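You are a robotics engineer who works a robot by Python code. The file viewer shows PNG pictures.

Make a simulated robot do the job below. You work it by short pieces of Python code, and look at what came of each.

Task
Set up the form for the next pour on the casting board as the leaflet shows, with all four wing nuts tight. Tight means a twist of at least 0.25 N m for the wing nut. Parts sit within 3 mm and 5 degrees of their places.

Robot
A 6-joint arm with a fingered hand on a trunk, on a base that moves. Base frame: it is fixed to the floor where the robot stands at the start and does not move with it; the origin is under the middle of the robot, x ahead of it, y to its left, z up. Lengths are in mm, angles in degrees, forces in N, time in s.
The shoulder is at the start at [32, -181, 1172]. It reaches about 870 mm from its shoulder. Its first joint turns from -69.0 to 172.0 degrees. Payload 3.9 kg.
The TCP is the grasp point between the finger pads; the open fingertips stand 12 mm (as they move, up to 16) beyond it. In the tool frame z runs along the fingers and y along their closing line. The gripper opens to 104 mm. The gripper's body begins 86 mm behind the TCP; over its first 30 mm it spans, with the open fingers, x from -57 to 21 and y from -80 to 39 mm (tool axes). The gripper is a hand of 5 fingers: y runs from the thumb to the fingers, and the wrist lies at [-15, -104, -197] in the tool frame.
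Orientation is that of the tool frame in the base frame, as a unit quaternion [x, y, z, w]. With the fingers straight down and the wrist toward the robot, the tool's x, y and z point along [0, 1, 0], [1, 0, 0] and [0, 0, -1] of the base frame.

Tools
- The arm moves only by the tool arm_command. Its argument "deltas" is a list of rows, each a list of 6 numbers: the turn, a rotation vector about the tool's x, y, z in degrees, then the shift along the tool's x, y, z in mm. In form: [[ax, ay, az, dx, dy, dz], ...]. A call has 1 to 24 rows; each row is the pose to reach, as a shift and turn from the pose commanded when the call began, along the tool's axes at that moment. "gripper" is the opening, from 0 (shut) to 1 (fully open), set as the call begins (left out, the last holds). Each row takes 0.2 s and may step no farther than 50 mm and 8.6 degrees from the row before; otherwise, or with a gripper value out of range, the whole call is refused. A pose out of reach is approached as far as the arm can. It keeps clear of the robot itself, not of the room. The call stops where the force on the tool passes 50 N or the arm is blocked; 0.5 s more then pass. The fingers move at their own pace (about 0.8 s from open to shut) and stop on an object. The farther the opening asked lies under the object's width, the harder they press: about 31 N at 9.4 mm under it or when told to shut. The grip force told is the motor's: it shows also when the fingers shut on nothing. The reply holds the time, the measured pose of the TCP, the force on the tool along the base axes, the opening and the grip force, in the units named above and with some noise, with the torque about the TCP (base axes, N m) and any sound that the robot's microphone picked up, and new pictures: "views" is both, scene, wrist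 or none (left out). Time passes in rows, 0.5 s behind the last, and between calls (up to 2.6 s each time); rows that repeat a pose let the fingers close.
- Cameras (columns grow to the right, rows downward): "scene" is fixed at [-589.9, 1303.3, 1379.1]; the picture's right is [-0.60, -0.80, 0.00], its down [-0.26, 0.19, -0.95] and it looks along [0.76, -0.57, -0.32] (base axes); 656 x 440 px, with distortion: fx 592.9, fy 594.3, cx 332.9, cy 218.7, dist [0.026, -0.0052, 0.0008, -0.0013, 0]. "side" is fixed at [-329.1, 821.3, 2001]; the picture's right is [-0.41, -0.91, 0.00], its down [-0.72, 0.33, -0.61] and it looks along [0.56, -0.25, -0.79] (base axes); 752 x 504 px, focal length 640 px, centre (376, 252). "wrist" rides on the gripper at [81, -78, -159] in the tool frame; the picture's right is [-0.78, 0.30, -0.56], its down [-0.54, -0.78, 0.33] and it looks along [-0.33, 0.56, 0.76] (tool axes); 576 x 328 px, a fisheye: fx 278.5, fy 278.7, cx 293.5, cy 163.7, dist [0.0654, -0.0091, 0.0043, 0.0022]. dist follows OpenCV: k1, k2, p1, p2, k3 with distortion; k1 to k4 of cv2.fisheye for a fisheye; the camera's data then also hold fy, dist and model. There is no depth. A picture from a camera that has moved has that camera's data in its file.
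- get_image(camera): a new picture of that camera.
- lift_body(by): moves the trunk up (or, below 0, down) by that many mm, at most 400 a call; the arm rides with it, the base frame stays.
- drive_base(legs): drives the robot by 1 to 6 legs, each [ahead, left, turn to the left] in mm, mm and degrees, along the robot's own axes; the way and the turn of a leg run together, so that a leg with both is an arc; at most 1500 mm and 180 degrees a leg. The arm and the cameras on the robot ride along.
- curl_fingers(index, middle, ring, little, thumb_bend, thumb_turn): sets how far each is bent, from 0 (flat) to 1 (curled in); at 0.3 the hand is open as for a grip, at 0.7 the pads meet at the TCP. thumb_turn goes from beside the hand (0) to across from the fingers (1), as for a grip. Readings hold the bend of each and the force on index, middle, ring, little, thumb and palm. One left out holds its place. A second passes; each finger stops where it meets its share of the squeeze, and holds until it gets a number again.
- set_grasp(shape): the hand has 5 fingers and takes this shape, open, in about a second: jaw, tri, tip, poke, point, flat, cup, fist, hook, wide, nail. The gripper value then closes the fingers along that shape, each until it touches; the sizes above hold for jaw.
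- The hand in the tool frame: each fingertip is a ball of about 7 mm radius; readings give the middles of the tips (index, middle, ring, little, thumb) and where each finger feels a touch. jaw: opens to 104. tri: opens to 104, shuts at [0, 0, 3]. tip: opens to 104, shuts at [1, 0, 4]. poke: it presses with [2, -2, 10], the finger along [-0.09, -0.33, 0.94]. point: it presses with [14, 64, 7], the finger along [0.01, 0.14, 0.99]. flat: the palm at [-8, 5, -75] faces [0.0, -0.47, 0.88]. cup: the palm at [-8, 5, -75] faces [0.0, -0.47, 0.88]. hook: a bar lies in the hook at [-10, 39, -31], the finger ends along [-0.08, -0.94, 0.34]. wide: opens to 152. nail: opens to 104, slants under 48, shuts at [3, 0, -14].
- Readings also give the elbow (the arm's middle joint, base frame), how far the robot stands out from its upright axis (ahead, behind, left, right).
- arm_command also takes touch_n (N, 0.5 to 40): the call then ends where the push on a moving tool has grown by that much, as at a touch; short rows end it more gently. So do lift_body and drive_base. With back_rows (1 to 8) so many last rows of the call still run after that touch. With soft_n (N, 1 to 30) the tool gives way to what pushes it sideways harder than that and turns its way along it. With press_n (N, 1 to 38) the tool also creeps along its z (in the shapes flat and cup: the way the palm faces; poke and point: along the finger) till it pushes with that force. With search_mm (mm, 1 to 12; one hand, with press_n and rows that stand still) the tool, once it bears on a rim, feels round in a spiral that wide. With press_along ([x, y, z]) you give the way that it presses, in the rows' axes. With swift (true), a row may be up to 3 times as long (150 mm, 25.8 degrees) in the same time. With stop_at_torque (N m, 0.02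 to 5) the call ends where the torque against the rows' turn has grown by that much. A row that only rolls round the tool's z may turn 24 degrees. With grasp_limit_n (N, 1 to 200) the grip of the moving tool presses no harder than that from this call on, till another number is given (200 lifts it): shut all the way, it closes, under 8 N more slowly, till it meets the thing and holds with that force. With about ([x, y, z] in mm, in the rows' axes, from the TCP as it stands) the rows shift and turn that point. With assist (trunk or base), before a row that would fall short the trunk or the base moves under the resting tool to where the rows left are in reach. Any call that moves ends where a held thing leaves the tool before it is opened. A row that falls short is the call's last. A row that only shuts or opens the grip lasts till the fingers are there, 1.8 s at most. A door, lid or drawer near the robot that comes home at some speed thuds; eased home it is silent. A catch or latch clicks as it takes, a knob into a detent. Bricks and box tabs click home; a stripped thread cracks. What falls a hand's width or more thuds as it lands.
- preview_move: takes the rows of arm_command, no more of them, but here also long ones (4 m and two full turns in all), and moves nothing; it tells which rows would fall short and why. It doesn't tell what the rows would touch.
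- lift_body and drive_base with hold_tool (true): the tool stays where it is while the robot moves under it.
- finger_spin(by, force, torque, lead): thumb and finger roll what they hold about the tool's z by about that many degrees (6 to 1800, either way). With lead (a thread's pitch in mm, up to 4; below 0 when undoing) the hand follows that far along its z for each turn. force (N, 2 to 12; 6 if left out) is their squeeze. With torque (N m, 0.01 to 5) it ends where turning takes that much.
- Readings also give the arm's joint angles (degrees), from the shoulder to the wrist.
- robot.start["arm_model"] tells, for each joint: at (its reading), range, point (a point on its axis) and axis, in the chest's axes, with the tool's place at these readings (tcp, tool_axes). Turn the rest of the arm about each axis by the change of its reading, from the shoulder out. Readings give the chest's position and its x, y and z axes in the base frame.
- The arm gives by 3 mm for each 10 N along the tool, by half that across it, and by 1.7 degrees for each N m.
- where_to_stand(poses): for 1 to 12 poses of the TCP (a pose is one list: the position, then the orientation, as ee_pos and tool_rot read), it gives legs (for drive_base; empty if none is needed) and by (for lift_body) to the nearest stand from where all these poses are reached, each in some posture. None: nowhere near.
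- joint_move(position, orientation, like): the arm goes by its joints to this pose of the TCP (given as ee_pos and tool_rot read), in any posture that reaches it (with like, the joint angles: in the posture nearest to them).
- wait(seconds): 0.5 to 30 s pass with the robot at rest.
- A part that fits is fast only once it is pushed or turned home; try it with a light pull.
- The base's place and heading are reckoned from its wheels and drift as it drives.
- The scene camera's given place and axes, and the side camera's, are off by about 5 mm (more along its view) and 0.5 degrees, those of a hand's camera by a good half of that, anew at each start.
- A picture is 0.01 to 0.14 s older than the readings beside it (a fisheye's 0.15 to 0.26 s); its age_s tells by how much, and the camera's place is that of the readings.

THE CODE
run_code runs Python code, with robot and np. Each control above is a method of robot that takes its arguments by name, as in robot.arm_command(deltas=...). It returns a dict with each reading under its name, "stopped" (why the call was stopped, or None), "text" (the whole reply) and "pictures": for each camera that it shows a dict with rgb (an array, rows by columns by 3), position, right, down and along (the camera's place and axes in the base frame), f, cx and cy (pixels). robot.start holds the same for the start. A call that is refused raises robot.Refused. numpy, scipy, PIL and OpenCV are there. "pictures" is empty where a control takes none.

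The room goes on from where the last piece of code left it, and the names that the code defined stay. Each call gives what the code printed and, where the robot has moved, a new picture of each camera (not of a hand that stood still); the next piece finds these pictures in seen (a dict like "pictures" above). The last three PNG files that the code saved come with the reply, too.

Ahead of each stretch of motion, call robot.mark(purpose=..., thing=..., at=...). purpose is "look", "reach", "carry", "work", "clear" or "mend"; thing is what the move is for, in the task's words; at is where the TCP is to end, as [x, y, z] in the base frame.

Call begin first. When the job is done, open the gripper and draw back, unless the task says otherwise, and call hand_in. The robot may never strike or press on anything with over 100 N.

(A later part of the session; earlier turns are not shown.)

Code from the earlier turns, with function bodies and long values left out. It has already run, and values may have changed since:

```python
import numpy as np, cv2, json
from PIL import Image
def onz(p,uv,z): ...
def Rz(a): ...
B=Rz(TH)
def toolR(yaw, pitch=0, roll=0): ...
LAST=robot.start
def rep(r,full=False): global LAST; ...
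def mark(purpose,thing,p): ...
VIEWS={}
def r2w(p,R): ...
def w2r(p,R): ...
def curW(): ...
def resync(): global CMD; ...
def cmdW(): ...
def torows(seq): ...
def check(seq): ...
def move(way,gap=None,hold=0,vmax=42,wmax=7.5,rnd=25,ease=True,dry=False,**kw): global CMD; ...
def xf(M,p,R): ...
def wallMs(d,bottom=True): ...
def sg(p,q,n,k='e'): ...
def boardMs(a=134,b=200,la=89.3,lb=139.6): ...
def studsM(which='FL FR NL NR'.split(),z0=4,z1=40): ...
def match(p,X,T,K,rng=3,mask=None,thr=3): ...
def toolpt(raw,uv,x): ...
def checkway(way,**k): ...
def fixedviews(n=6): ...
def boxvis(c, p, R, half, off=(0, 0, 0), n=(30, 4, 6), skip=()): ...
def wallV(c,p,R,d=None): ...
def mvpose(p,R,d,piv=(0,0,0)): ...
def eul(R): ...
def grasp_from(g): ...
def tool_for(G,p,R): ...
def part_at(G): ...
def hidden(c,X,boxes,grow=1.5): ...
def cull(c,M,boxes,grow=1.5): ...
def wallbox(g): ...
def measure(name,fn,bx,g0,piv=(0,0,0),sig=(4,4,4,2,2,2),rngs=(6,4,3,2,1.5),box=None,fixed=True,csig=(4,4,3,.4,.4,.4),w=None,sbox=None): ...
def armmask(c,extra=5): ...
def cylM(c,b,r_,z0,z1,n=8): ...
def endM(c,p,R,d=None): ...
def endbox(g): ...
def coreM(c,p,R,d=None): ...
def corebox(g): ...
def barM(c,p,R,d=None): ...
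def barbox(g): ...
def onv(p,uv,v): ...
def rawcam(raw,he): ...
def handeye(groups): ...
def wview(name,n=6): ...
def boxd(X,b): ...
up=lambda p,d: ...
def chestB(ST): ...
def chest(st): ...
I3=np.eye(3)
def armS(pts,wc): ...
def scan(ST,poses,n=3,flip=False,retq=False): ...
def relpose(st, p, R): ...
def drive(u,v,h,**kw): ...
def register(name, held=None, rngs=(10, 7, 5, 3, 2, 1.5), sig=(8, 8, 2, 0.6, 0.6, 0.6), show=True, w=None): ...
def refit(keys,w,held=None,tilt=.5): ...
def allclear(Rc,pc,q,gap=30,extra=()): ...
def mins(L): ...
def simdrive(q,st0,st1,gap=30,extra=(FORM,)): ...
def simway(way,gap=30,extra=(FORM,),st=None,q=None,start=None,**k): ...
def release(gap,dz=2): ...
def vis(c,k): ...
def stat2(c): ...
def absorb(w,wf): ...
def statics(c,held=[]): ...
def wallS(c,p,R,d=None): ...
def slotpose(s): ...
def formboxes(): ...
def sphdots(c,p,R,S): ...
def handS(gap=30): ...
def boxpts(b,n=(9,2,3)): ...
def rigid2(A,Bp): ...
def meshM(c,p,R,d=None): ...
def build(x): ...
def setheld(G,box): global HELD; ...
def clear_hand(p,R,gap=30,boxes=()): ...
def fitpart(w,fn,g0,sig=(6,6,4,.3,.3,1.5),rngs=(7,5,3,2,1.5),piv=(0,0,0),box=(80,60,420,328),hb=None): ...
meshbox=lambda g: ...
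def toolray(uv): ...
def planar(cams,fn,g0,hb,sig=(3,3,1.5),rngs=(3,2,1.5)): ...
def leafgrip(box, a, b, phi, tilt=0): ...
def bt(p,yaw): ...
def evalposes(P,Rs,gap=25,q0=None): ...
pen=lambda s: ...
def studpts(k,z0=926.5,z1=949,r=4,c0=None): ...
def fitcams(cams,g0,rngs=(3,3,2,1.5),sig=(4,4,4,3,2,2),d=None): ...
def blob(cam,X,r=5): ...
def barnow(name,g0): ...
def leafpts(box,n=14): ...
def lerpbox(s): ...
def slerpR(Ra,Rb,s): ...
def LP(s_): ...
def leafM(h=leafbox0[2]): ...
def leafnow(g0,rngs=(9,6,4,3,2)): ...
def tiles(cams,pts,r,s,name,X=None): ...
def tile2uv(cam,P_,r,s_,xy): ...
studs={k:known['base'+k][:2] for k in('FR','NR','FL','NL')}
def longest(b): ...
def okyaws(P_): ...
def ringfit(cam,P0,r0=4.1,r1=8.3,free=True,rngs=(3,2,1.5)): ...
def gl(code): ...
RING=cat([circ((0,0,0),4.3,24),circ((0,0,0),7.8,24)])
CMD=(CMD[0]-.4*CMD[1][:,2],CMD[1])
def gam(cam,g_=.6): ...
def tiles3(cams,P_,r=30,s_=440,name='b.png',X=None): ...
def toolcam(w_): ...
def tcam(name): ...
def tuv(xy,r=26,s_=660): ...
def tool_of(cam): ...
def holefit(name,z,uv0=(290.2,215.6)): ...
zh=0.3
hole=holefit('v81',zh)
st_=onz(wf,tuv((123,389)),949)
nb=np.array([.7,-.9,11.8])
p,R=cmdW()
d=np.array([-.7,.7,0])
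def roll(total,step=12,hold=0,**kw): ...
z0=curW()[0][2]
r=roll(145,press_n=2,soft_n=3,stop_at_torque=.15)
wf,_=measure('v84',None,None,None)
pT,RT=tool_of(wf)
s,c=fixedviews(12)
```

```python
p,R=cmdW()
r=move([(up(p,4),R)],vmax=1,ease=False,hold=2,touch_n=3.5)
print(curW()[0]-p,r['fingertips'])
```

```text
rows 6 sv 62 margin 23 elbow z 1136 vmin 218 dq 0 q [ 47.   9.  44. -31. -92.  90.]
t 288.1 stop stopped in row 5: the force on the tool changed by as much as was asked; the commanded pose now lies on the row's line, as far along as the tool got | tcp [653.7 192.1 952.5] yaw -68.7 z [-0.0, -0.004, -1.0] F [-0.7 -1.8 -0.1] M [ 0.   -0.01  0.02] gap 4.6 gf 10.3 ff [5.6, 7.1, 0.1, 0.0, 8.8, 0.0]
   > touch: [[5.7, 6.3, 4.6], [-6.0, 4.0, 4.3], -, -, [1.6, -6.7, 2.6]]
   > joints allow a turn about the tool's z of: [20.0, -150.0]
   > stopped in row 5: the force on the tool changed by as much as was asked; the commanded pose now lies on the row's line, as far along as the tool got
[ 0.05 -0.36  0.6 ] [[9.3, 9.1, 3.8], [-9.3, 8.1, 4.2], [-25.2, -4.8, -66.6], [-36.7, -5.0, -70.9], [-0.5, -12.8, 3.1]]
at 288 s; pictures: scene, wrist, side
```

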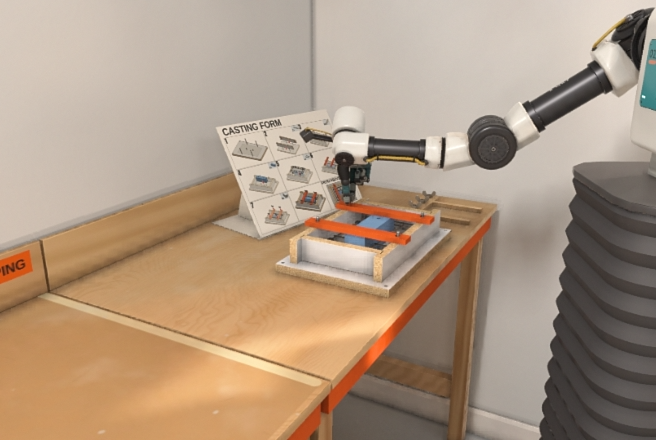

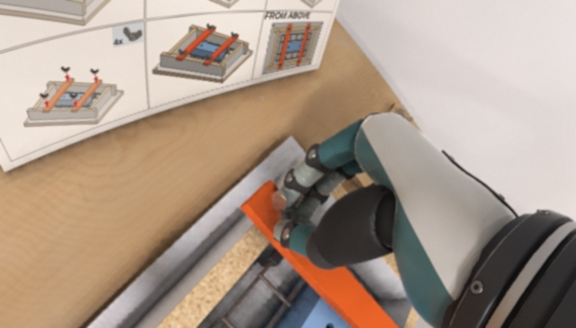

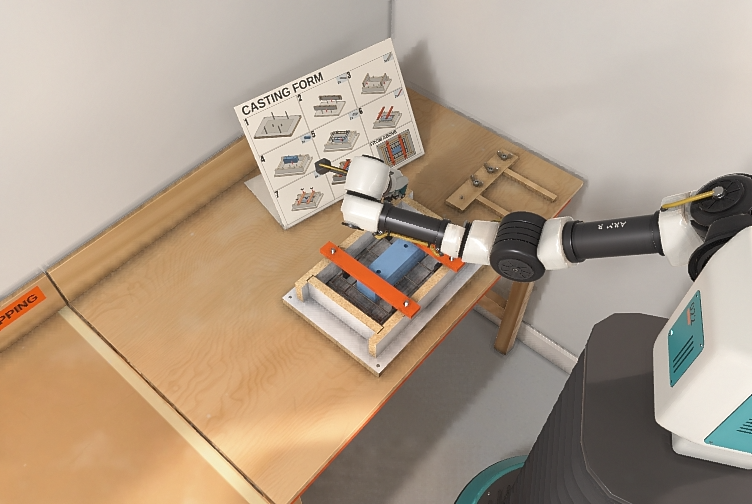

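```python
import inspect
wf,_=measure('n1s',None,None,None)
pT,RT=tool_of(wf); print('tool',pT,np.degrees(np.arctan2(RT[1,1],RT[0,1])),RT[:,2]); print(curW()[0],cmdW()[0])
print(studs)
im=Image.fromarray(VIEWS['n1s']['rgb']).resize((1728,984),Image.LANCZOS); im.save('a.png')
cams=[wf]+list(fixedviews())
print(LAST['text'])
```

```text
cam [ 5.9  -1.01 -2.25 -0.56  0.63  0.04] sd [0.39 0.86 0.55 0.22 0.18 0.08]
tool [650.81 169.49 951.42] -70.37910248763659 [-0.01 -0.01 -1.  ]
[648.8  169.1  952.81] [648.8  169.1  952.81]
{'FR': array([651.4, 170. ]), 'NR': array([452.6, 170. ]), 'FL': array([651.4, 320. ]), 'NL': array([452.6, 320. ])}
t: 288.1
ee_pos: [512.0, 449.5, 952.5]
tool_rot: [0.92, 0.392, 0.0, 0.002]
wrist_force: [0.1, -1.9, -0.1]
moment: [0.01, -0.01, 0.02]
finger_gap: 4.6
grasp_force: 10.3
shape: tri
bend: [0.68, 0.7, 1.0, 1.0, 0.68, 1.0]
finger forces: [5.6, 7.1, 0.1, 0.0, 8.8, 0.0]
fingertips: [[9.3, 9.1, 3.8], [-9.3, 8.1, 4.2], [-25.2, -4.8, -66.6], [-36.7, -5.0, -70.9], [-0.5, -12.8, 3.1]]
touch: [[5.7, 6.3, 4.6], [-6.0, 4.0, 4.3], -, -, [1.6, -6.7, 2.6]]
joint angles: [47.1, 8.9, 0.0, 44.2, -31.3, -92.1, 90.0]
elbow: [176.1, 325.3, 1136.1]
joints allow a turn about the tool's z of: [20.0, -150.0]
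trunk travel left (down, up): [-439.0, 18.0]
robot x, y, heading: [-167.4, 242.8, 53.9]
stands out: [612.0, 326.0, 284.0, 475.0]
chest position: [-181.2, 219.9, 1336.1]
chest axes: [[0.591, 0.8066, -0.0027], [-0.8066, 0.5911, 0.0029], [0.004, 0.0005, 1.0]]
stopped in row 5: the force on the tool changed by as much as was asked; the commanded pose now lies on the row's line, as far along as the tool got
at 288 s; pictures: a.png
```

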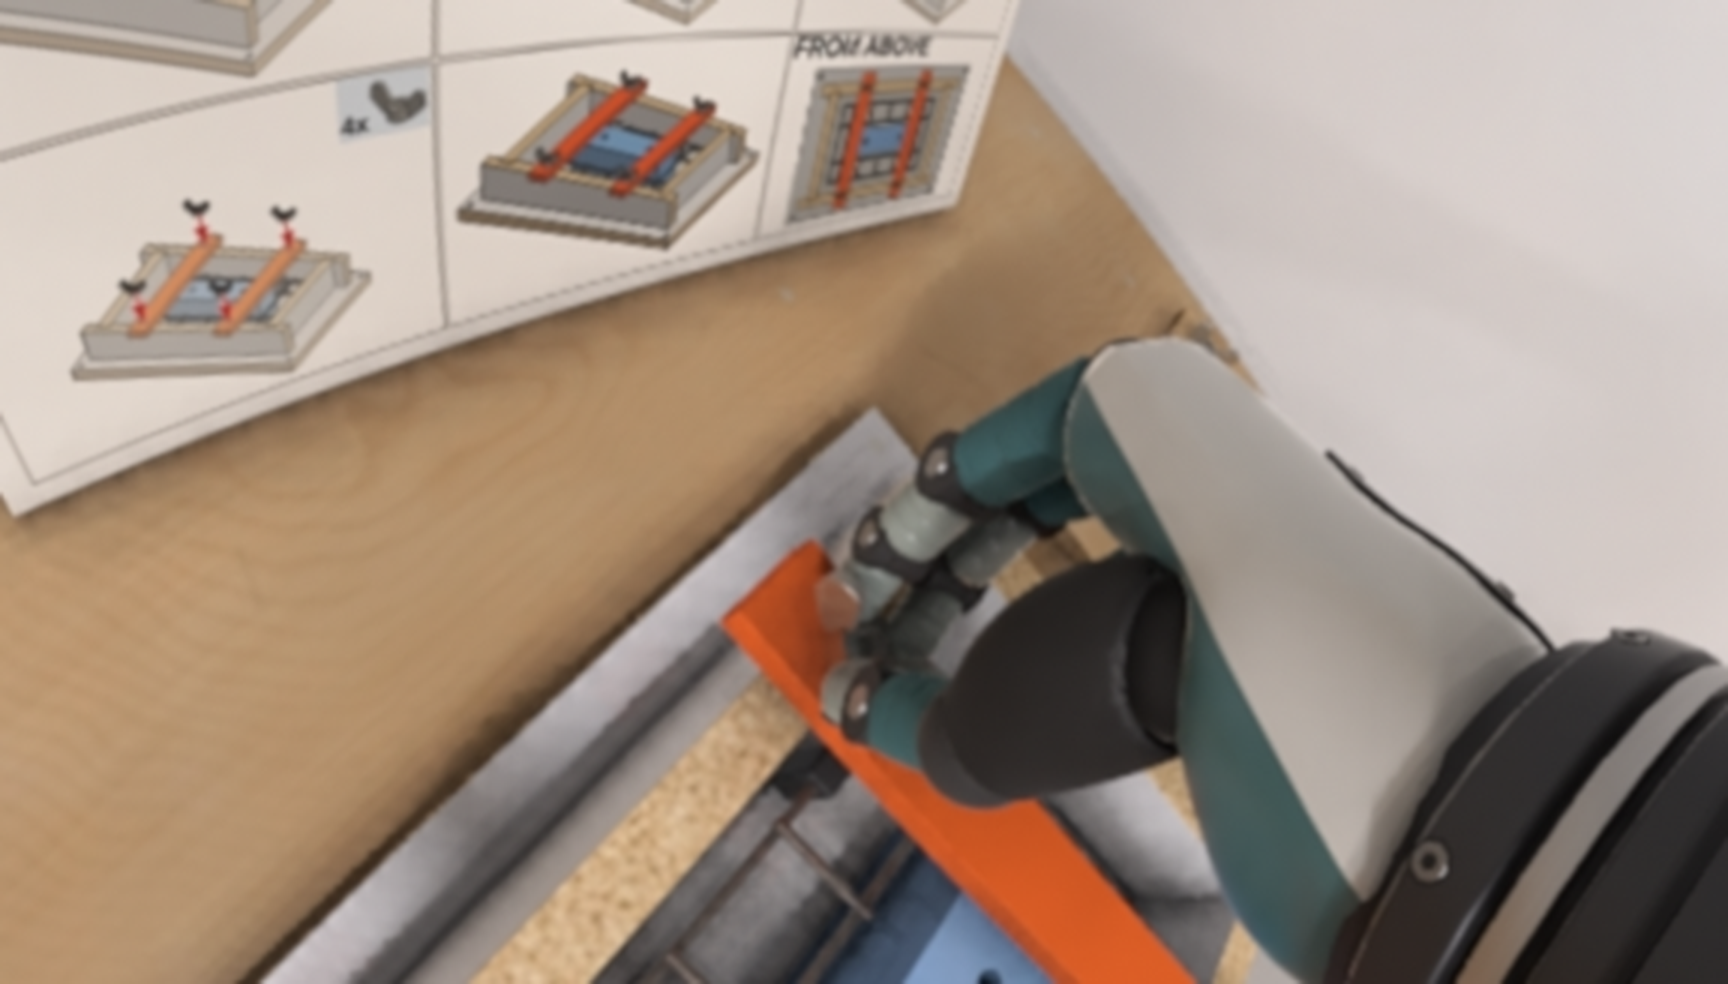

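```python
THB=np.array([0,-29,2.6])
class Stir: pass
def stir_init(ax=(0.6,-0.5),a=270.):
    s=Stir(); p,R=cmdW(); s.R=R; s.C=p+R@np.array([ax[0],ax[1],0]); s.a0=a; s.a=a; s.pitch=1.25; s.rad=16.5; s.up=6.3; return s
def stir_pose(s,a,rad=None,up_=None):
    rad=s.rad if rad is None else rad
    h=(s.up-s.pitch*max(0,a-s.a0-76)/360) if up_ is None else up_
    return s.C+s.R@np.array([rad*np.cos(np.radians(a))-THB[0],rad*np.sin(np.radians(a))-THB[1],-h]),s.R
def stir_where(s):
    p,R=curW(); d=s.R.T@(p+R@np.array([THB[0],THB[1],0])-s.C); return np.degrees(np.arctan2(d[1],d[0]))%360,np.hypot(d[0],d[1]),-d[2]
def runrows(poses,**kw):
    global CMD
    seq=[w2r(p,R) for p,R in poses]; c_=check(seq); print(c_); assert 'FAIL' not in c_
    r=rep(robot.arm_command(deltas=torows(seq),**kw))
    if r['stopped'] is not None or 'press_n' in kw or 'soft_n' in kw: resync()
    else: CMD=seq[-1]
    return r
S1=stir_init(); p,R=cmdW()
poses=[(p,R),(p+[0,0,2.5],R),stir_pose(S1,283,24.5,5.5),stir_pose(S1,303,19.5),stir_pose(S1,330)]+[stir_pose(S1,a) for a in np.arange(360,360+30*19,30)]
print(len(poses),np.array(torows([w2r(*x) for x in poses])).round(1))
```

```text
24 [[  0.    0.    0.    0.    0.    0. ]
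 [  0.    0.    0.   -0.    0.   -2.5]
 [  0.    0.    0.    6.1   4.6  -5.5]
 [  0.    0.    0.   11.2  12.1  -6.3]
 [  0.    0.    0.   14.9  20.2  -6.3]
 [  0.    0.    0.   17.1  28.5  -6.3]
 [  0.    0.    0.   14.9  36.8  -6.1]
 [  0.    0.    0.    8.9  42.8  -6. ]
 [  0.    0.    0.    0.6  45.   -5.9]
 [  0.    0.    0.   -7.7  42.8  -5.8]
 [  0.    0.    0.  -13.7  36.7  -5.7]
 [  0.    0.    0.  -15.9  28.5  -5.6]
 [  0.    0.    0.  -13.7  20.2  -5.5]
 [  0.    0.    0.   -7.7  14.2  -5.4]
 [  0.    0.    0.    0.6  12.   -5.3]
 [  0.    0.    0.    8.9  14.2  -5.2]
 [  0.    0.    0.   14.9  20.3  -5.1]
 [  0.    0.    0.   17.1  28.5  -5. ]
 [  0.    0.    0.   14.9  36.7  -4.9]
 [  0.    0.    0.    8.8  42.8  -4.8]
 [  0.    0.    0.    0.6  45.   -4.7]
 [  0.    0.    0.   -7.7  42.8  -4.6]
 [  0.    0.    0.  -13.7  36.7  -4.5]
 [  0.    0.    0.  -15.9  28.5  -4.4]]
at 288 s; pictures: none, as the robot has not moved
```

```python
mark('work','wing nut 1: spin it down its stud',poses[-1][0])
r=runrows(poses,gripper=44/104,touch_n=5); print(r['fingertips'],r['touch']); print(stir_where(S1))
```

```text
rows 24 sv 42 margin 21 elbow z 1123 vmin 191 dq 5 q [ 44.  12.  50. -29. -94.  87.]
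t 296.9 stop stopped in row 23: the force on the tool changed by as much as was asked; the commanded pose now lies on the row's line, as far along as the tool got | tcp [668.8 151.5 960. ] yaw -69.0 z [0.006, -0.0, -1.0] F [ 2.5 -0.8  1.8] M [ 0.    0.   -0.01] gap 42.9 gf 0.0 ff [0.0, 0.1, 0.0, 0.1, 2.4, 0.0]
   > touch: [-, -, -, -, [-7.2, -34.1, 4.7]]
   > joints allow a turn about the tool's z of: [20.0, -140.0]
   > stopped in row 23: the force on the tool changed by as much as was asked; the commanded pose now lies on the row's line, as far along as the tool got
[[8.5, 28.8, 4.7], [-9.4, 28.5, 3.6], [-25.3, -7.1, -55.2], [-36.2, -8.2, -60.9], [-1.5, -26.1, 2.7]] [None, None, None, None, [-7.2, -34.1, 4.7]]
(np.float64(94.40244284554147), np.float64(14.912717309636173), np.float64(7.378495415528193))
at 297 s; pictures: scene, wrist, side
```

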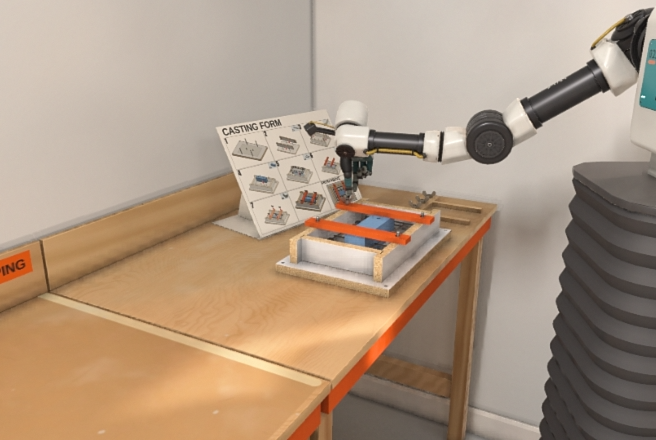

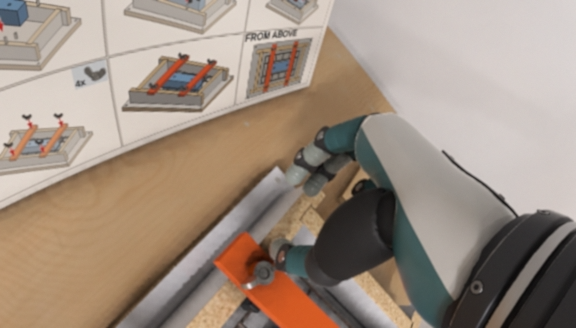

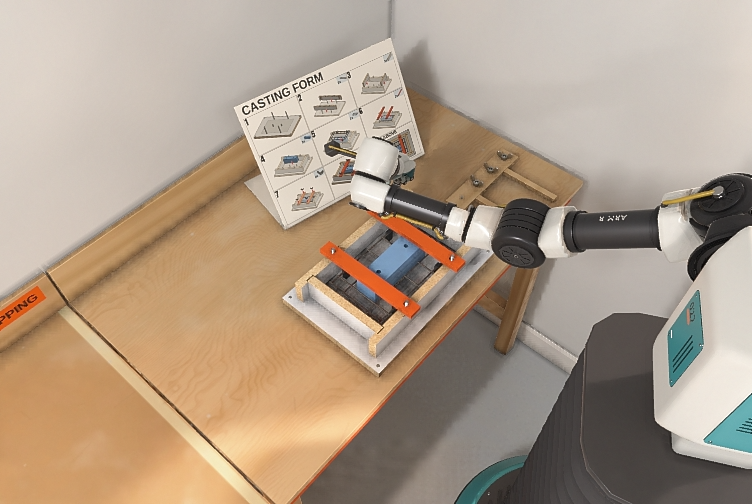

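```python
wf,_=measure('n1t',None,None,None)
pT,RT=tool_of(wf); print('tool',pT,np.degrees(np.arctan2(RT[1,1],RT[0,1])),RT[:,2]); print(curW()[0])
def ringW(c,z,r,n=40): a=np.arange(n)*2*np.pi/n; return np.stack([c[0]+r*np.cos(a),c[1]+r*np.sin(a),np.full(n,z)],1)
c=studs['FR']
X=[(ringW(c,939.3,8),(0,255,0)),(ringW(c,949.8,8),(0,255,255)),(ringW(c,949,4,16),(255,255,0))]
tiles([wf],[np.array([*c,950])],36,700,'t.png',X); a=np.array(Image.open('t.png'))
tiles([wf],[np.array([*c,950])],36,700,'t.png'); b=np.array(Image.open('t.png'))
import os; os.remove('t.png'); Image.fromarray(np.hstack([a,b])).save('a.png')
fv=fixedviews(); tiles([fv[0]],[np.array([*c,950])],50,700,'b.png',X)
```

```text
cam [ 3.18  0.03 -0.91 -0.44  0.47  0.17] sd [0.36 0.61 0.63 0.16 0.15 0.08]
tool [665.01 129.02 958.32] -70.67471211927737 [-0. -0. -1.]
[663.13 128.2  960.34]
at 297 s; pictures: a.png, b.png
```

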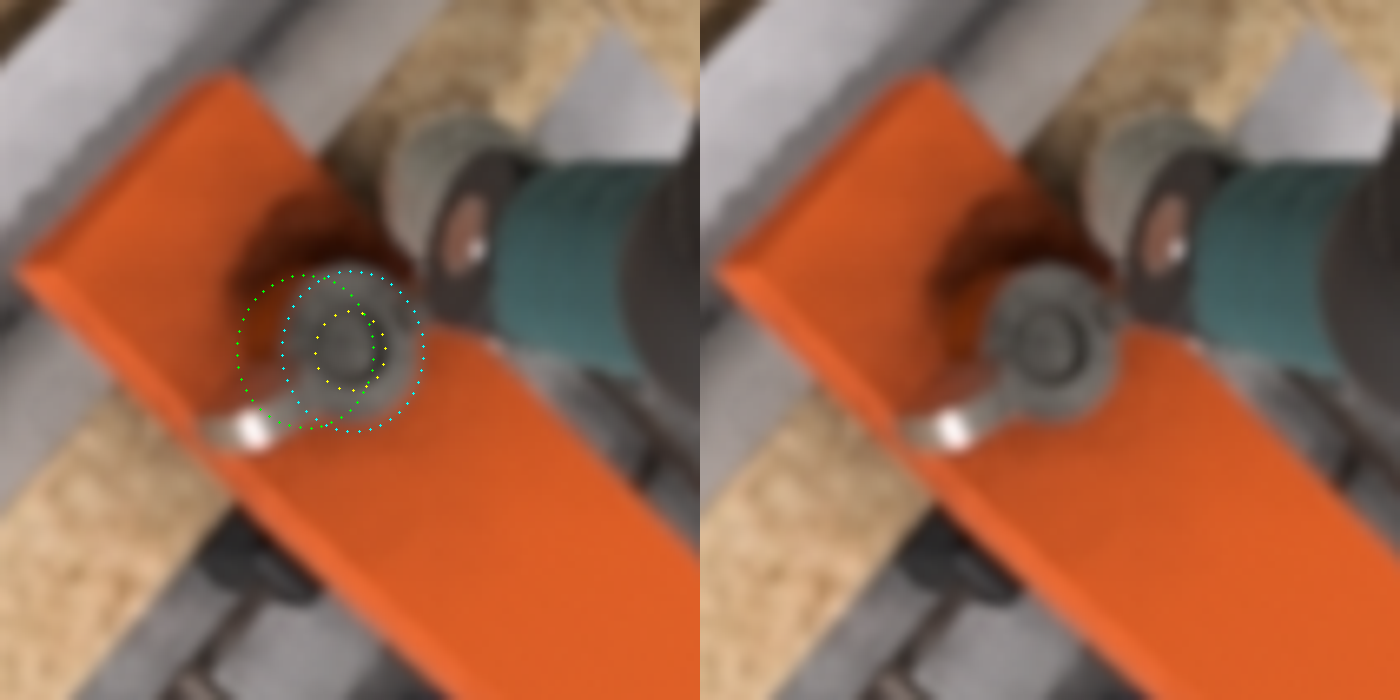

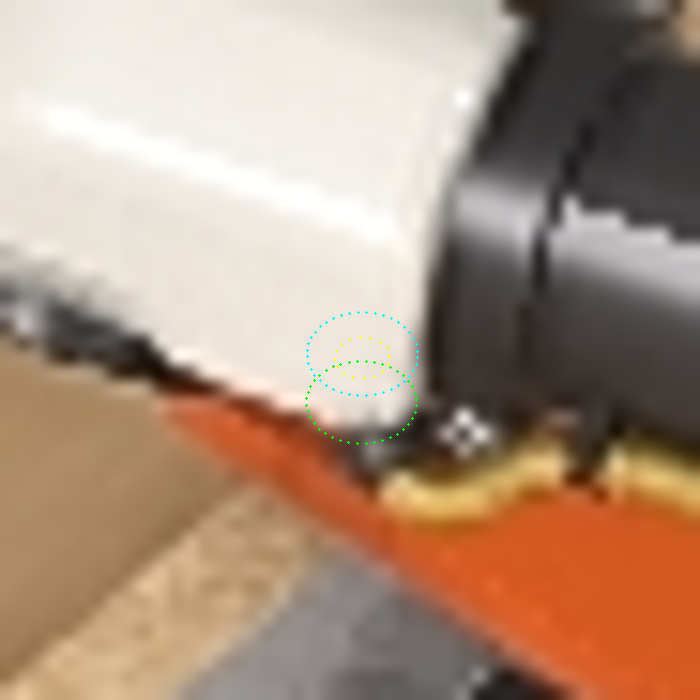

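```python
Pc=np.array([*c,950.])
for xy,zs in [((255,430),(955,958,961)),((200,432),(954,956,958)),((300,405),(950,952)),((352,345),(949,950,951,953))]:
    uv=tile2uv(wf,Pc,36,700,xy)
    for z in zs:
        P_=onz(wf,uv,z); d=P_[:2]-c; print(xy,z,P_.round(1),'rho %.1f ang %.1f'%(np.hypot(*d),np.degrees(np.arctan2(d[1],d[0]))))
tiles([fv[1]],[np.array([*c,950])],50,700,'b.png',X)
```

```text
(255, 430) 955 [656.4 184.5 955. ] rho 15.3 ang 71.0
(255, 430) 958 [657.5 185.4 958. ] rho 16.5 ang 68.3
(255, 430) 961 [658.7 186.2 961. ] rho 17.8 ang 65.9
(200, 432) 954 [660.1 188.1 954. ] rho 20.1 ang 64.3
(200, 432) 956 [660.8 188.6 956. ] rho 20.8 ang 63.2
(200, 432) 958 [661.5 189.1 958. ] rho 21.6 ang 62.1
(300, 405) 950 [652.5 178.1 950. ] rho 8.1 ang 82.4
(300, 405) 952 [653.3 178.7 952. ] rho 8.9 ang 78.0
(352, 345) 949 [651.7 169.4 949. ] rho 0.6 ang -61.3
(352, 345) 950 [652.1 169.8 950. ] rho 0.7 ang -15.6
(352, 345) 951 [652.5 170.2 951. ] rho 1.1 ang 8.8
(352, 345) 953 [653.3 170.9 953. ] rho 2.1 ang 25.6
at 297 s; pictures: b.png
```

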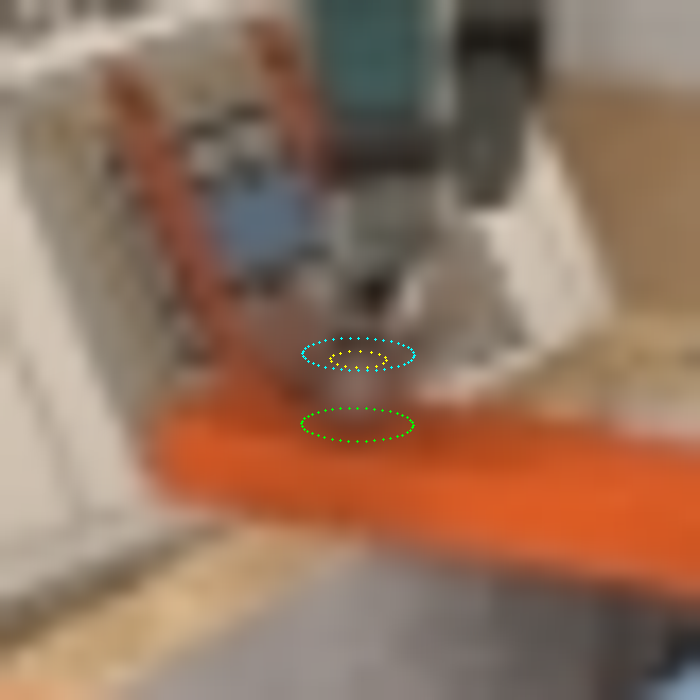

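```python
p,R=cmdW(); Rg=toolR(-23); AXT=np.array([0.6,-0.5,0]); C=S1.C.copy()
def over(C,Rg,z): q_=C-Rg@AXT; q_[2]=z; return q_
way=[(p+R@np.array([2.5,1.5,0])+[0,0,15],R),(over(C,Rg,979),toolR(-30)),(over(C,Rg,972),Rg),(over(C,Rg,957),Rg)]
mark('reach','wing nut 1: regrip for the final twist',over(C,Rg,952))
move(way,gap=38,vmax=14,rnd=5)
r=move([(over(C,Rg,947),Rg)],vmax=2,ease=False,touch_n=2); print(r['touch'])
```

```text
rows 10 sv 59 margin 24 elbow z 1080 vmin 154 dq 6 q [ 31.  15.  73. -13. -78.  45.]
t 299.3 stop None | tcp [653.4 192.7 955.4] yaw -21.7 z [0.001, -0.004, -1.0] F [-0.7 -0.1 -0.8] M [0.02 0.01 0.  ] gap 35.8 gf 0.1 ff [0.1, 0.0, 0.0, 0.1, 0.0, 0.0]
   > joints allow a turn about the tool's z of: [60.0, -110.0]
rows 5 sv 100 margin 37 elbow z 1077 vmin 153 dq 1 q [ 31.  15.  72. -13. -77.  46.]
t 301.0 stop stopped in row 5: the force on the tool changed by as much as was asked; the commanded pose now lies on the row's line, as far along as the tool got | tcp [653.8 193.1 947.3] yaw -21.8 z [-0.003, -0.003, -1.0] F [0.  0.  0.6] M [-0.01  0.03 -0.02] gap 36.5 gf 0.0 ff [0.0, 0.2, 0.0, 0.1, 0.2, 0.1]
   > touch: [-, -, -, -, [1.5, -30.8, 13.1]]
   > joints allow a turn about the tool's z of: [60.0, -100.0]
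   > stopped in row 5: the force on the tool changed by as much as was asked; the commanded pose now lies on the row's line, as far along as the tool got
[None, None, None, None, [1.5, -30.8, 13.1]]
at 301 s; pictures: scene, wrist, side
```

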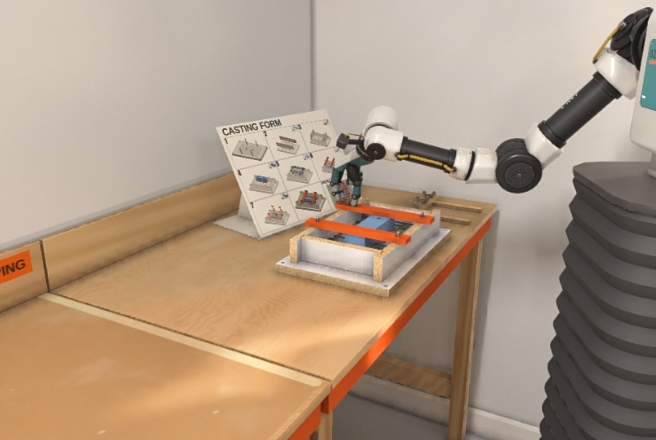

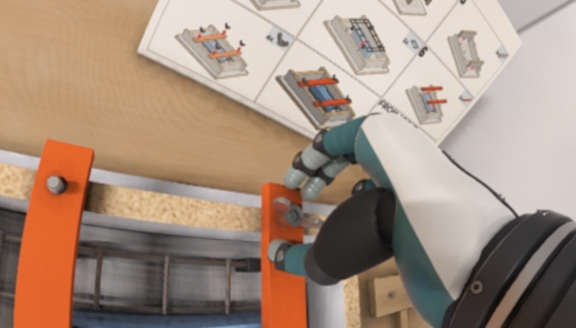

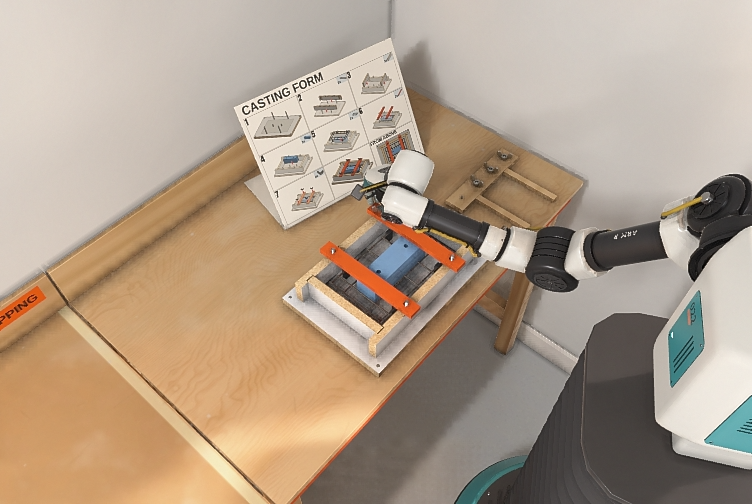

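```python
wf,_=measure('n1g',None,None,None)
pT,RT=tool_of(wf); print('tool',pT,np.degrees(np.arctan2(RT[1,1],RT[0,1])),RT[:,2]); print(curW()[0],cmdW()[0]); print('stud in tool',RT.T@(np.array([*c,949.8])-pT))
def nutmodel(z0,wa=0,ax=(0,0)):
    # nut outline in the tool frame (z down): hub top at z0, wings along angle wa
    t=np.arange(30)*2*np.pi/30; e=np.array([np.cos(np.radians(wa)),np.sin(np.radians(wa)),0]); o=np.array([ax[0],ax[1],z0])
    top=o+np.stack([8*np.cos(t),8*np.sin(t),0*t],1); hole=o+np.stack([4.3*np.cos(t),4.3*np.sin(t),0*t],1)[::2]
    ears=np.vstack([o+s*e*(14.5+6*np.cos(t))[:,None]+np.outer(-6+6*np.sin(t),[0,0,1]) for s in (1,-1)])
    return [(top,(0,255,255)),(hole,(255,255,0)),(ears,(0,255,0))]
def shownut(name,z0,wa=0,ax=(0,0),r=30):
    cam=tcam(name); Pc=np.array([0,0,0.])
    tiles([cam],[Pc],r,660,'t.png',nutmodel(z0,wa,ax)); a=np.array(Image.open('t.png'))
    tiles([cam],[Pc],r,660,'t.png'); b=np.array(Image.open('t.png')); os.remove('t.png'); Image.fromarray(np.hstack([a,b])).save('a.png')
shownut('n1g',-0.5,0,(0.6,-0.5))
```

```text
cam [ 3.76  0.66  1.23 -0.64 -0.01  0.14] sd [0.3  0.4  0.23 0.07 0.12 0.05]
tool [652.02 171.67 949.34] -23.314932617337874 [-0.01 -0.   -1.  ]
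[648.93 170.04 947.61] [648.93 170.04 947.61]
stud in tool [-1.78  0.09 -0.46]
at 301 s; pictures: a.png
```

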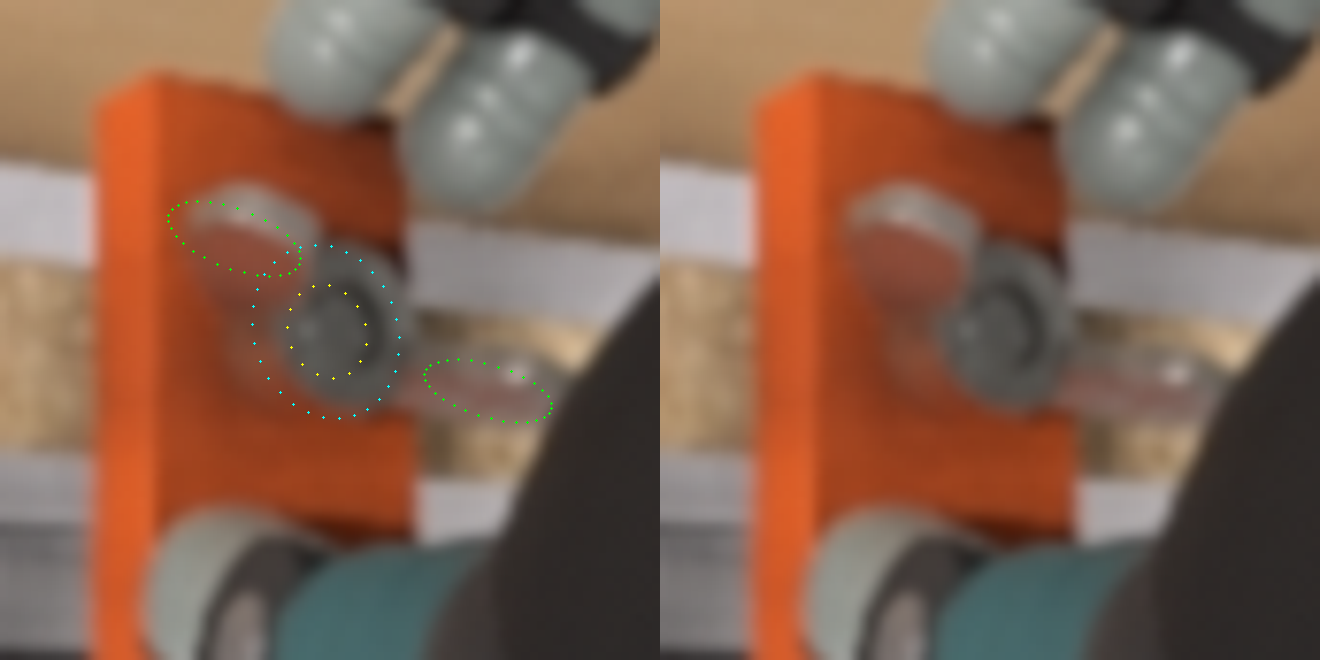

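```python
p,R=cmdW(); p2=p+R@np.array([-1.7,0.4,-1.5])
mark('work','wing nut 1: tighten',p2)
r=runrows([(p2,R)]*6,gripper=0,grasp_limit_n=200); print(r['fingertips'],r['touch'],r['moment'])
y0=np.degrees(np.arctan2(curW()[1][1,1],curW()[1][0,1]))
r=roll(54,step=3,hold=0,stop_at_torque=0.30); print(r['fingertips'],r['touch'],r['moment'])
print('turned',y0-np.degrees(np.arctan2(curW()[1][1,1],curW()[1][0,1])))
```

```text
rows 6 sv 100 margin 38 elbow z 1078 vmin 153 dq 0 q [ 31.  15.  72. -13. -77.  46.]
t 302.6 stop None | tcp [653.9 191.3 948.4] yaw -21.8 z [-0.005, -0.004, -1.0] F [-1.8 -2.2 -0.4] M [ 0.   -0.01  0.02] gap 5.2 gf 21.5 ff [4.7, 5.3, 0.0, 0.0, 9.7, 0.0]
   > mean force: [0.21, -0.3, 0.09]
   > touch: [[6.6, 5.0, 4.2], [-5.0, 3.3, 3.3], -, -, [0.7, -9.1, 2.1]]
   > joints allow a turn about the tool's z of: [60.0, -100.0]
[[9.1, 9.6, 3.6], [-9.2, 7.3, 3.0], [-24.5, -6.7, -56.2], [-36.1, -8.2, -63.1], [1.0, -13.8, 3.0]] [[6.6, 5.0, 4.2], [-5.0, 3.3, 3.3], None, None, [0.7, -9.1, 2.1]] [0.01, -0.01, 0.02]
rows 18 sv 48 margin 23 elbow z 1079 vmin 158 dq 3 q [ 51.   9.  36. -31. -92.  98.]
t 306.9 stop None | tcp [653.9 192.4 948. ] yaw -75.9 z [-0.004, 0.0, -1.0] F [-7.5  3.9 -0.8] M [-0.02  0.04 -0.02] gap 2.3 gf 31.1 ff [19.7, 23.4, 0.0, 0.1, 30.6, 0.0]
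   > touch: [[6.2, 6.8, 3.4], [-8.0, 2.1, 4.1], -, -, [0.0, -6.4, 2.2]]
   > joints allow a turn about the tool's z of: [10.0, -160.0]
[[7.6, 9.4, 3.4], [-11.1, 1.4, 2.5], [-24.9, -4.1, -66.4], [-36.8, -6.4, -69.9], [1.0, -11.4, 2.0]] [[6.2, 6.8, 3.4], [-8.0, 2.1, 4.1], None, None, [0.0, -6.4, 2.2]] [-0.04, 0.03, -0.02]
turned 54.07125464090193
at 307 s; pictures: scene, wrist, side
```

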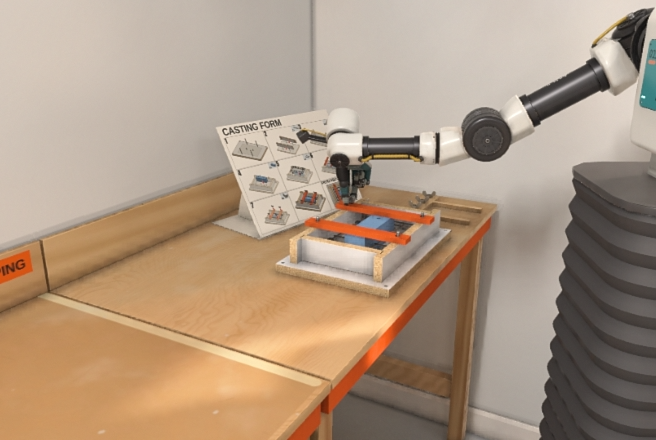

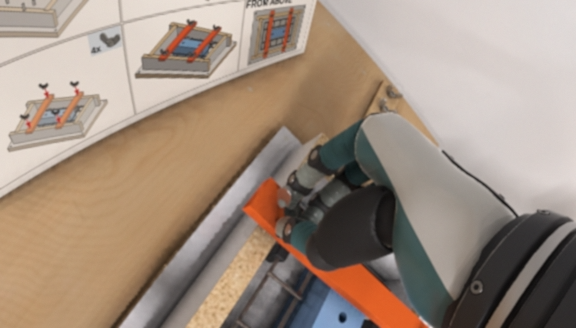

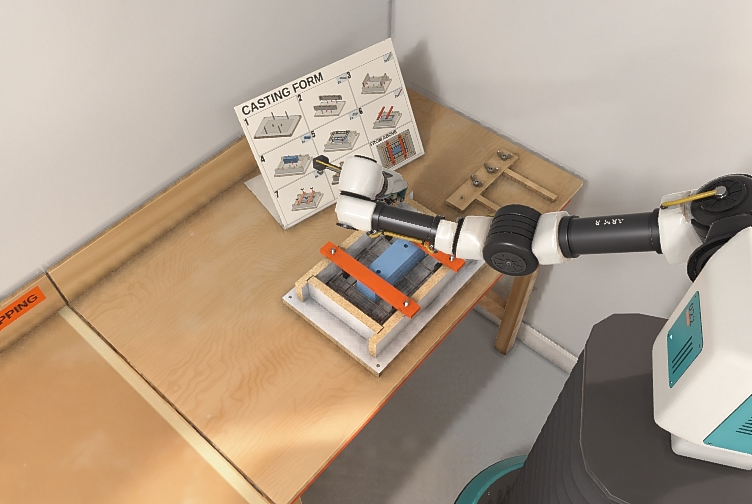

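```python
wf,_=measure('n1h',None,None,None)
pT,RT=tool_of(wf); print('tool',pT,np.degrees(np.arctan2(RT[1,1],RT[0,1])),RT[:,2]); print(curW()[0],cmdW()[0]); print('stud in tool',RT.T@(np.array([*c,949.8])-pT))
shownut('n1h',0,0,(-0.5,-0.5),r=36)
fv=fixedviews(); tiles3([fv[1],VIEWS['n1g']],np.array([*c,950.]),36,660,'b.png',X)
```

```text
cam [ 8.07  1.16 -0.64 -0.72  0.98 -0.31] sd [0.33 0.65 0.38 0.14 0.12 0.07]
tool [651.91 172.59 949.29] -77.3918682386741 [-0.02 -0.   -1.  ]
[649.02 169.33 948.31] [649.02 169.33 948.31]
stud in tool [-1.08  2.41 -0.5 ]
at 307 s; pictures: a.png, b.png
```

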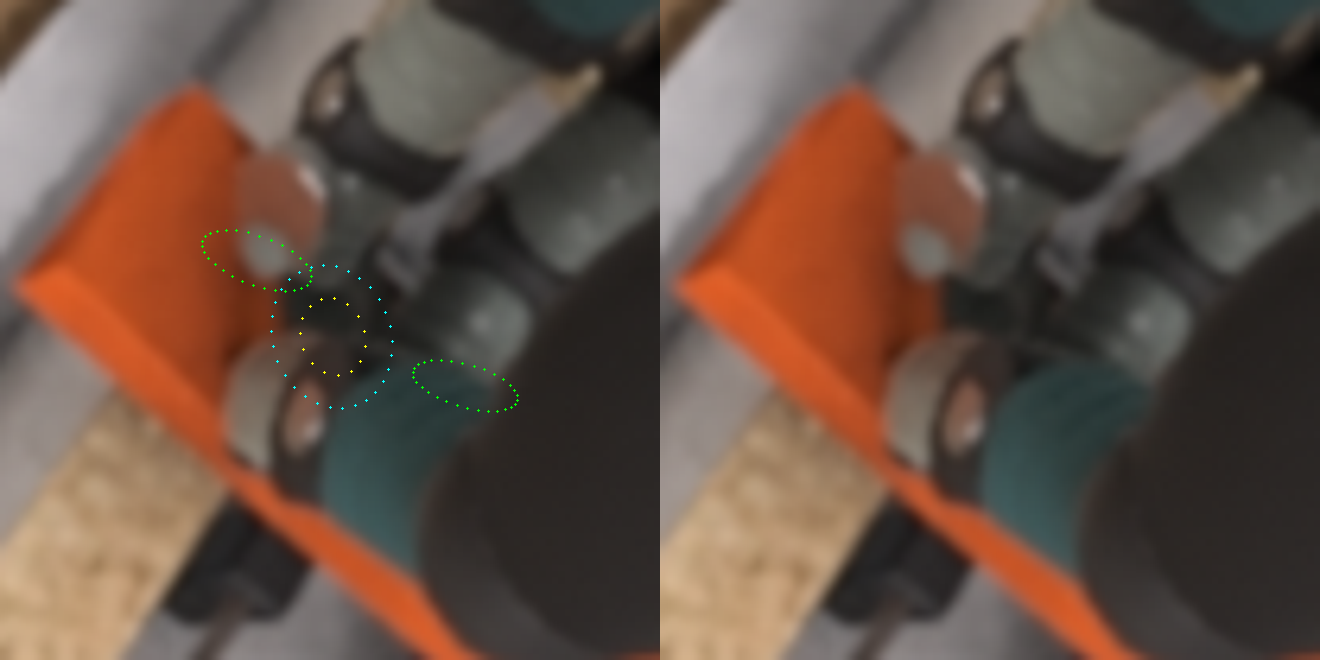

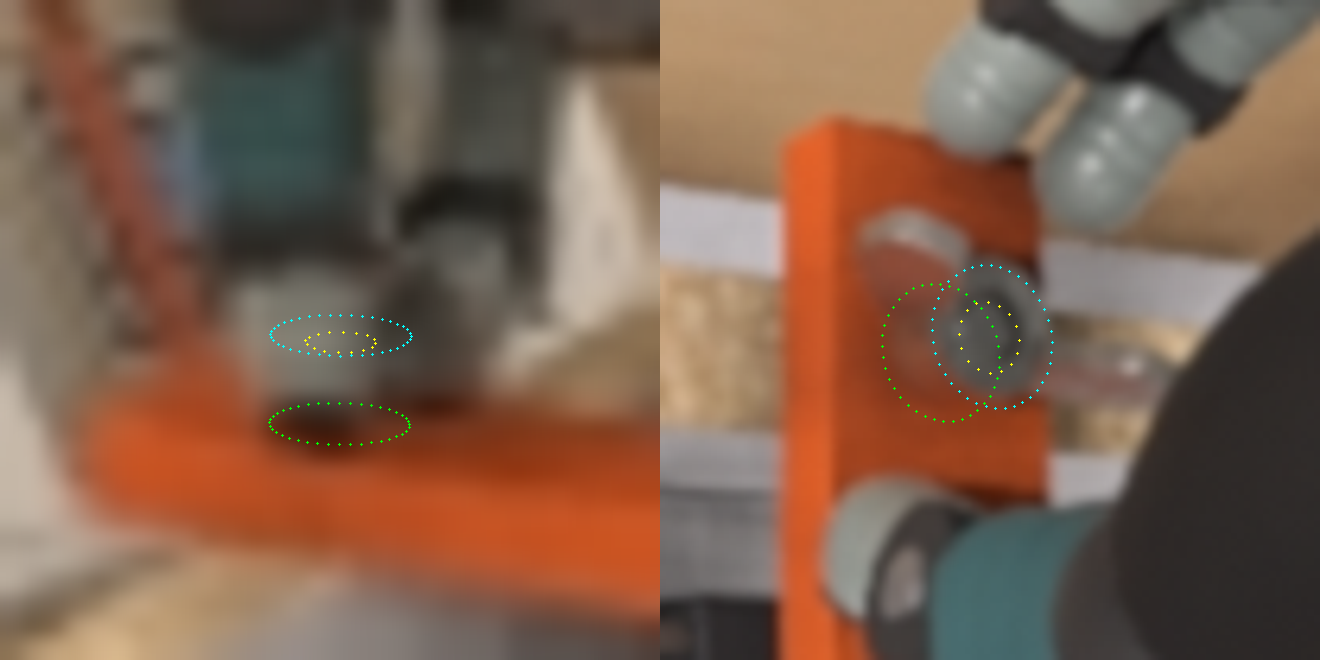

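```python
p,R=curW(); F=B.T@np.array(LAST['wrist_force']); p=p-np.array([F[0],F[1],0])*0.15; CMD=w2r(p,R)
S1=stir_init(); S1.C=np.array([649.4,169.5,p[2]]); S1.rad=17.5; S1.up=11.0; S1.a0=278
poses=[(p,R),(p+[0,0,3.5],R),stir_pose(S1,283,25,8.5),stir_pose(S1,305,20),stir_pose(S1,332)]+[stir_pose(S1,a) for a in np.arange(360,360+30*19,30)]
mark('work','wing nut 1: spin it down its stud',poses[-1][0])
r=runrows(poses,gripper=44/104,touch_n=12); print(r['fingertips'],r['touch']); print(stir_where(S1))
```

```text
rows 24 sv 28 margin 18 elbow z 1132 vmin 197 dq 6 q [ 46.  12.  47. -29. -97.  93.]
t 318.5 stop None | tcp [643.4 159.2 957.5] yaw -75.9 z [0.0, 0.002, -1.0] F [-0.1 -2.3  1.7] M [-0.02 -0.    0.03] gap 43.8 gf 0.1 ff [0.0, 0.0, 0.1, 0.0, 2.2, 0.0]
   > touch: [-, -, -, -, [2.0, -38.1, 3.1]]
   > joints allow a turn about the tool's z of: [20.0, -160.0]
[[9.0, 29.1, 4.0], [-8.5, 28.8, 4.3], [-25.6, -7.0, -54.0], [-36.0, -7.8, -62.2], [-2.6, -31.4, 2.7]] [None, None, None, None, [2.0, -38.1, 3.1]]
(np.float64(177.81328448436264), np.float64(18.672883967563966), np.float64(9.485528918752843))
at 319 s; pictures: scene, wrist, side
```

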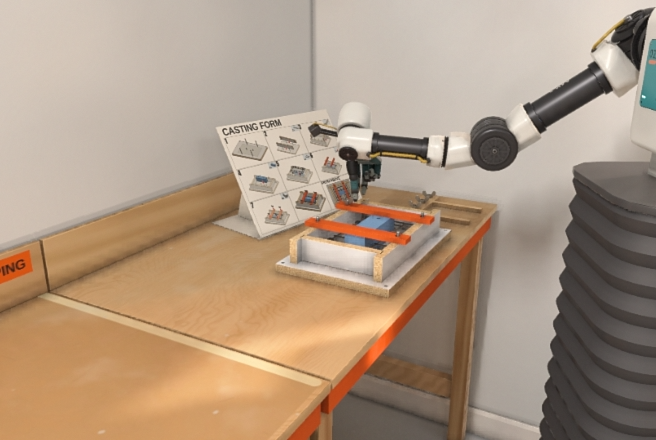

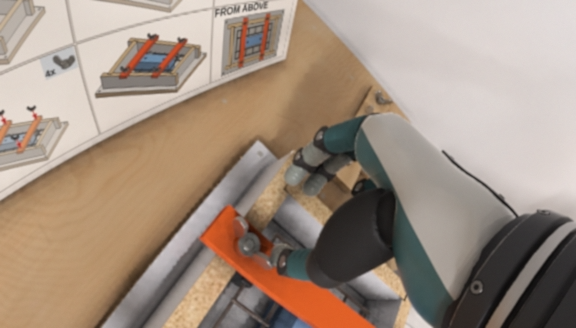

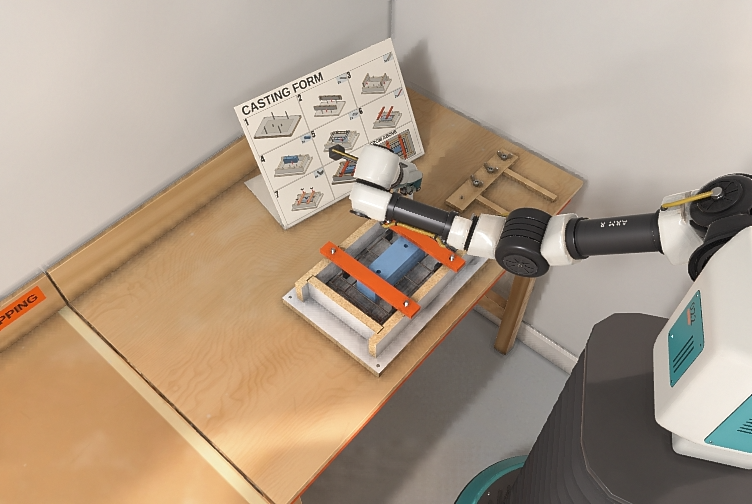

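```python
def lookstud(name,k='FR',r=30):
    wf,_=measure(name,None,None,None); c=studs[k]
    pT,RT=tool_of(wf); print('tool',pT,np.degrees(np.arctan2(RT[1,1],RT[0,1])),'arm',curW()[0])
    X=[(ringW(c,939.3,8),(0,255,0)),(ringW(c,949.8,7.2),(0,255,255)),(ringW(c,949,4,16),(255,255,0))]
    tiles([wf],[np.array([*c,950])],r,660,'t.png',X); a=np.array(Image.open('t.png'))
    tiles([wf],[np.array([*c,950])],r,660,'t.png'); b=np.array(Image.open('t.png')); os.remove('t.png')
    Image.fromarray(np.hstack([a,gam(b,.7) if False else b])).save('a.png')
    fv=fixedviews(); tiles3(fv,np.array([*c,950.]),40,500,'b.png',X); return wf
wf=lookstud('n1u')
```

```text
cam [ 5.23  1.56 -2.97 -0.35  0.86  0.13] sd [0.28 0.56 0.44 0.15 0.12 0.07]
tool [640.16 138.15 956.47] -77.34981651894753 arm [637.96 136.35 957.82]
at 319 s; pictures: a.png, b.png
```

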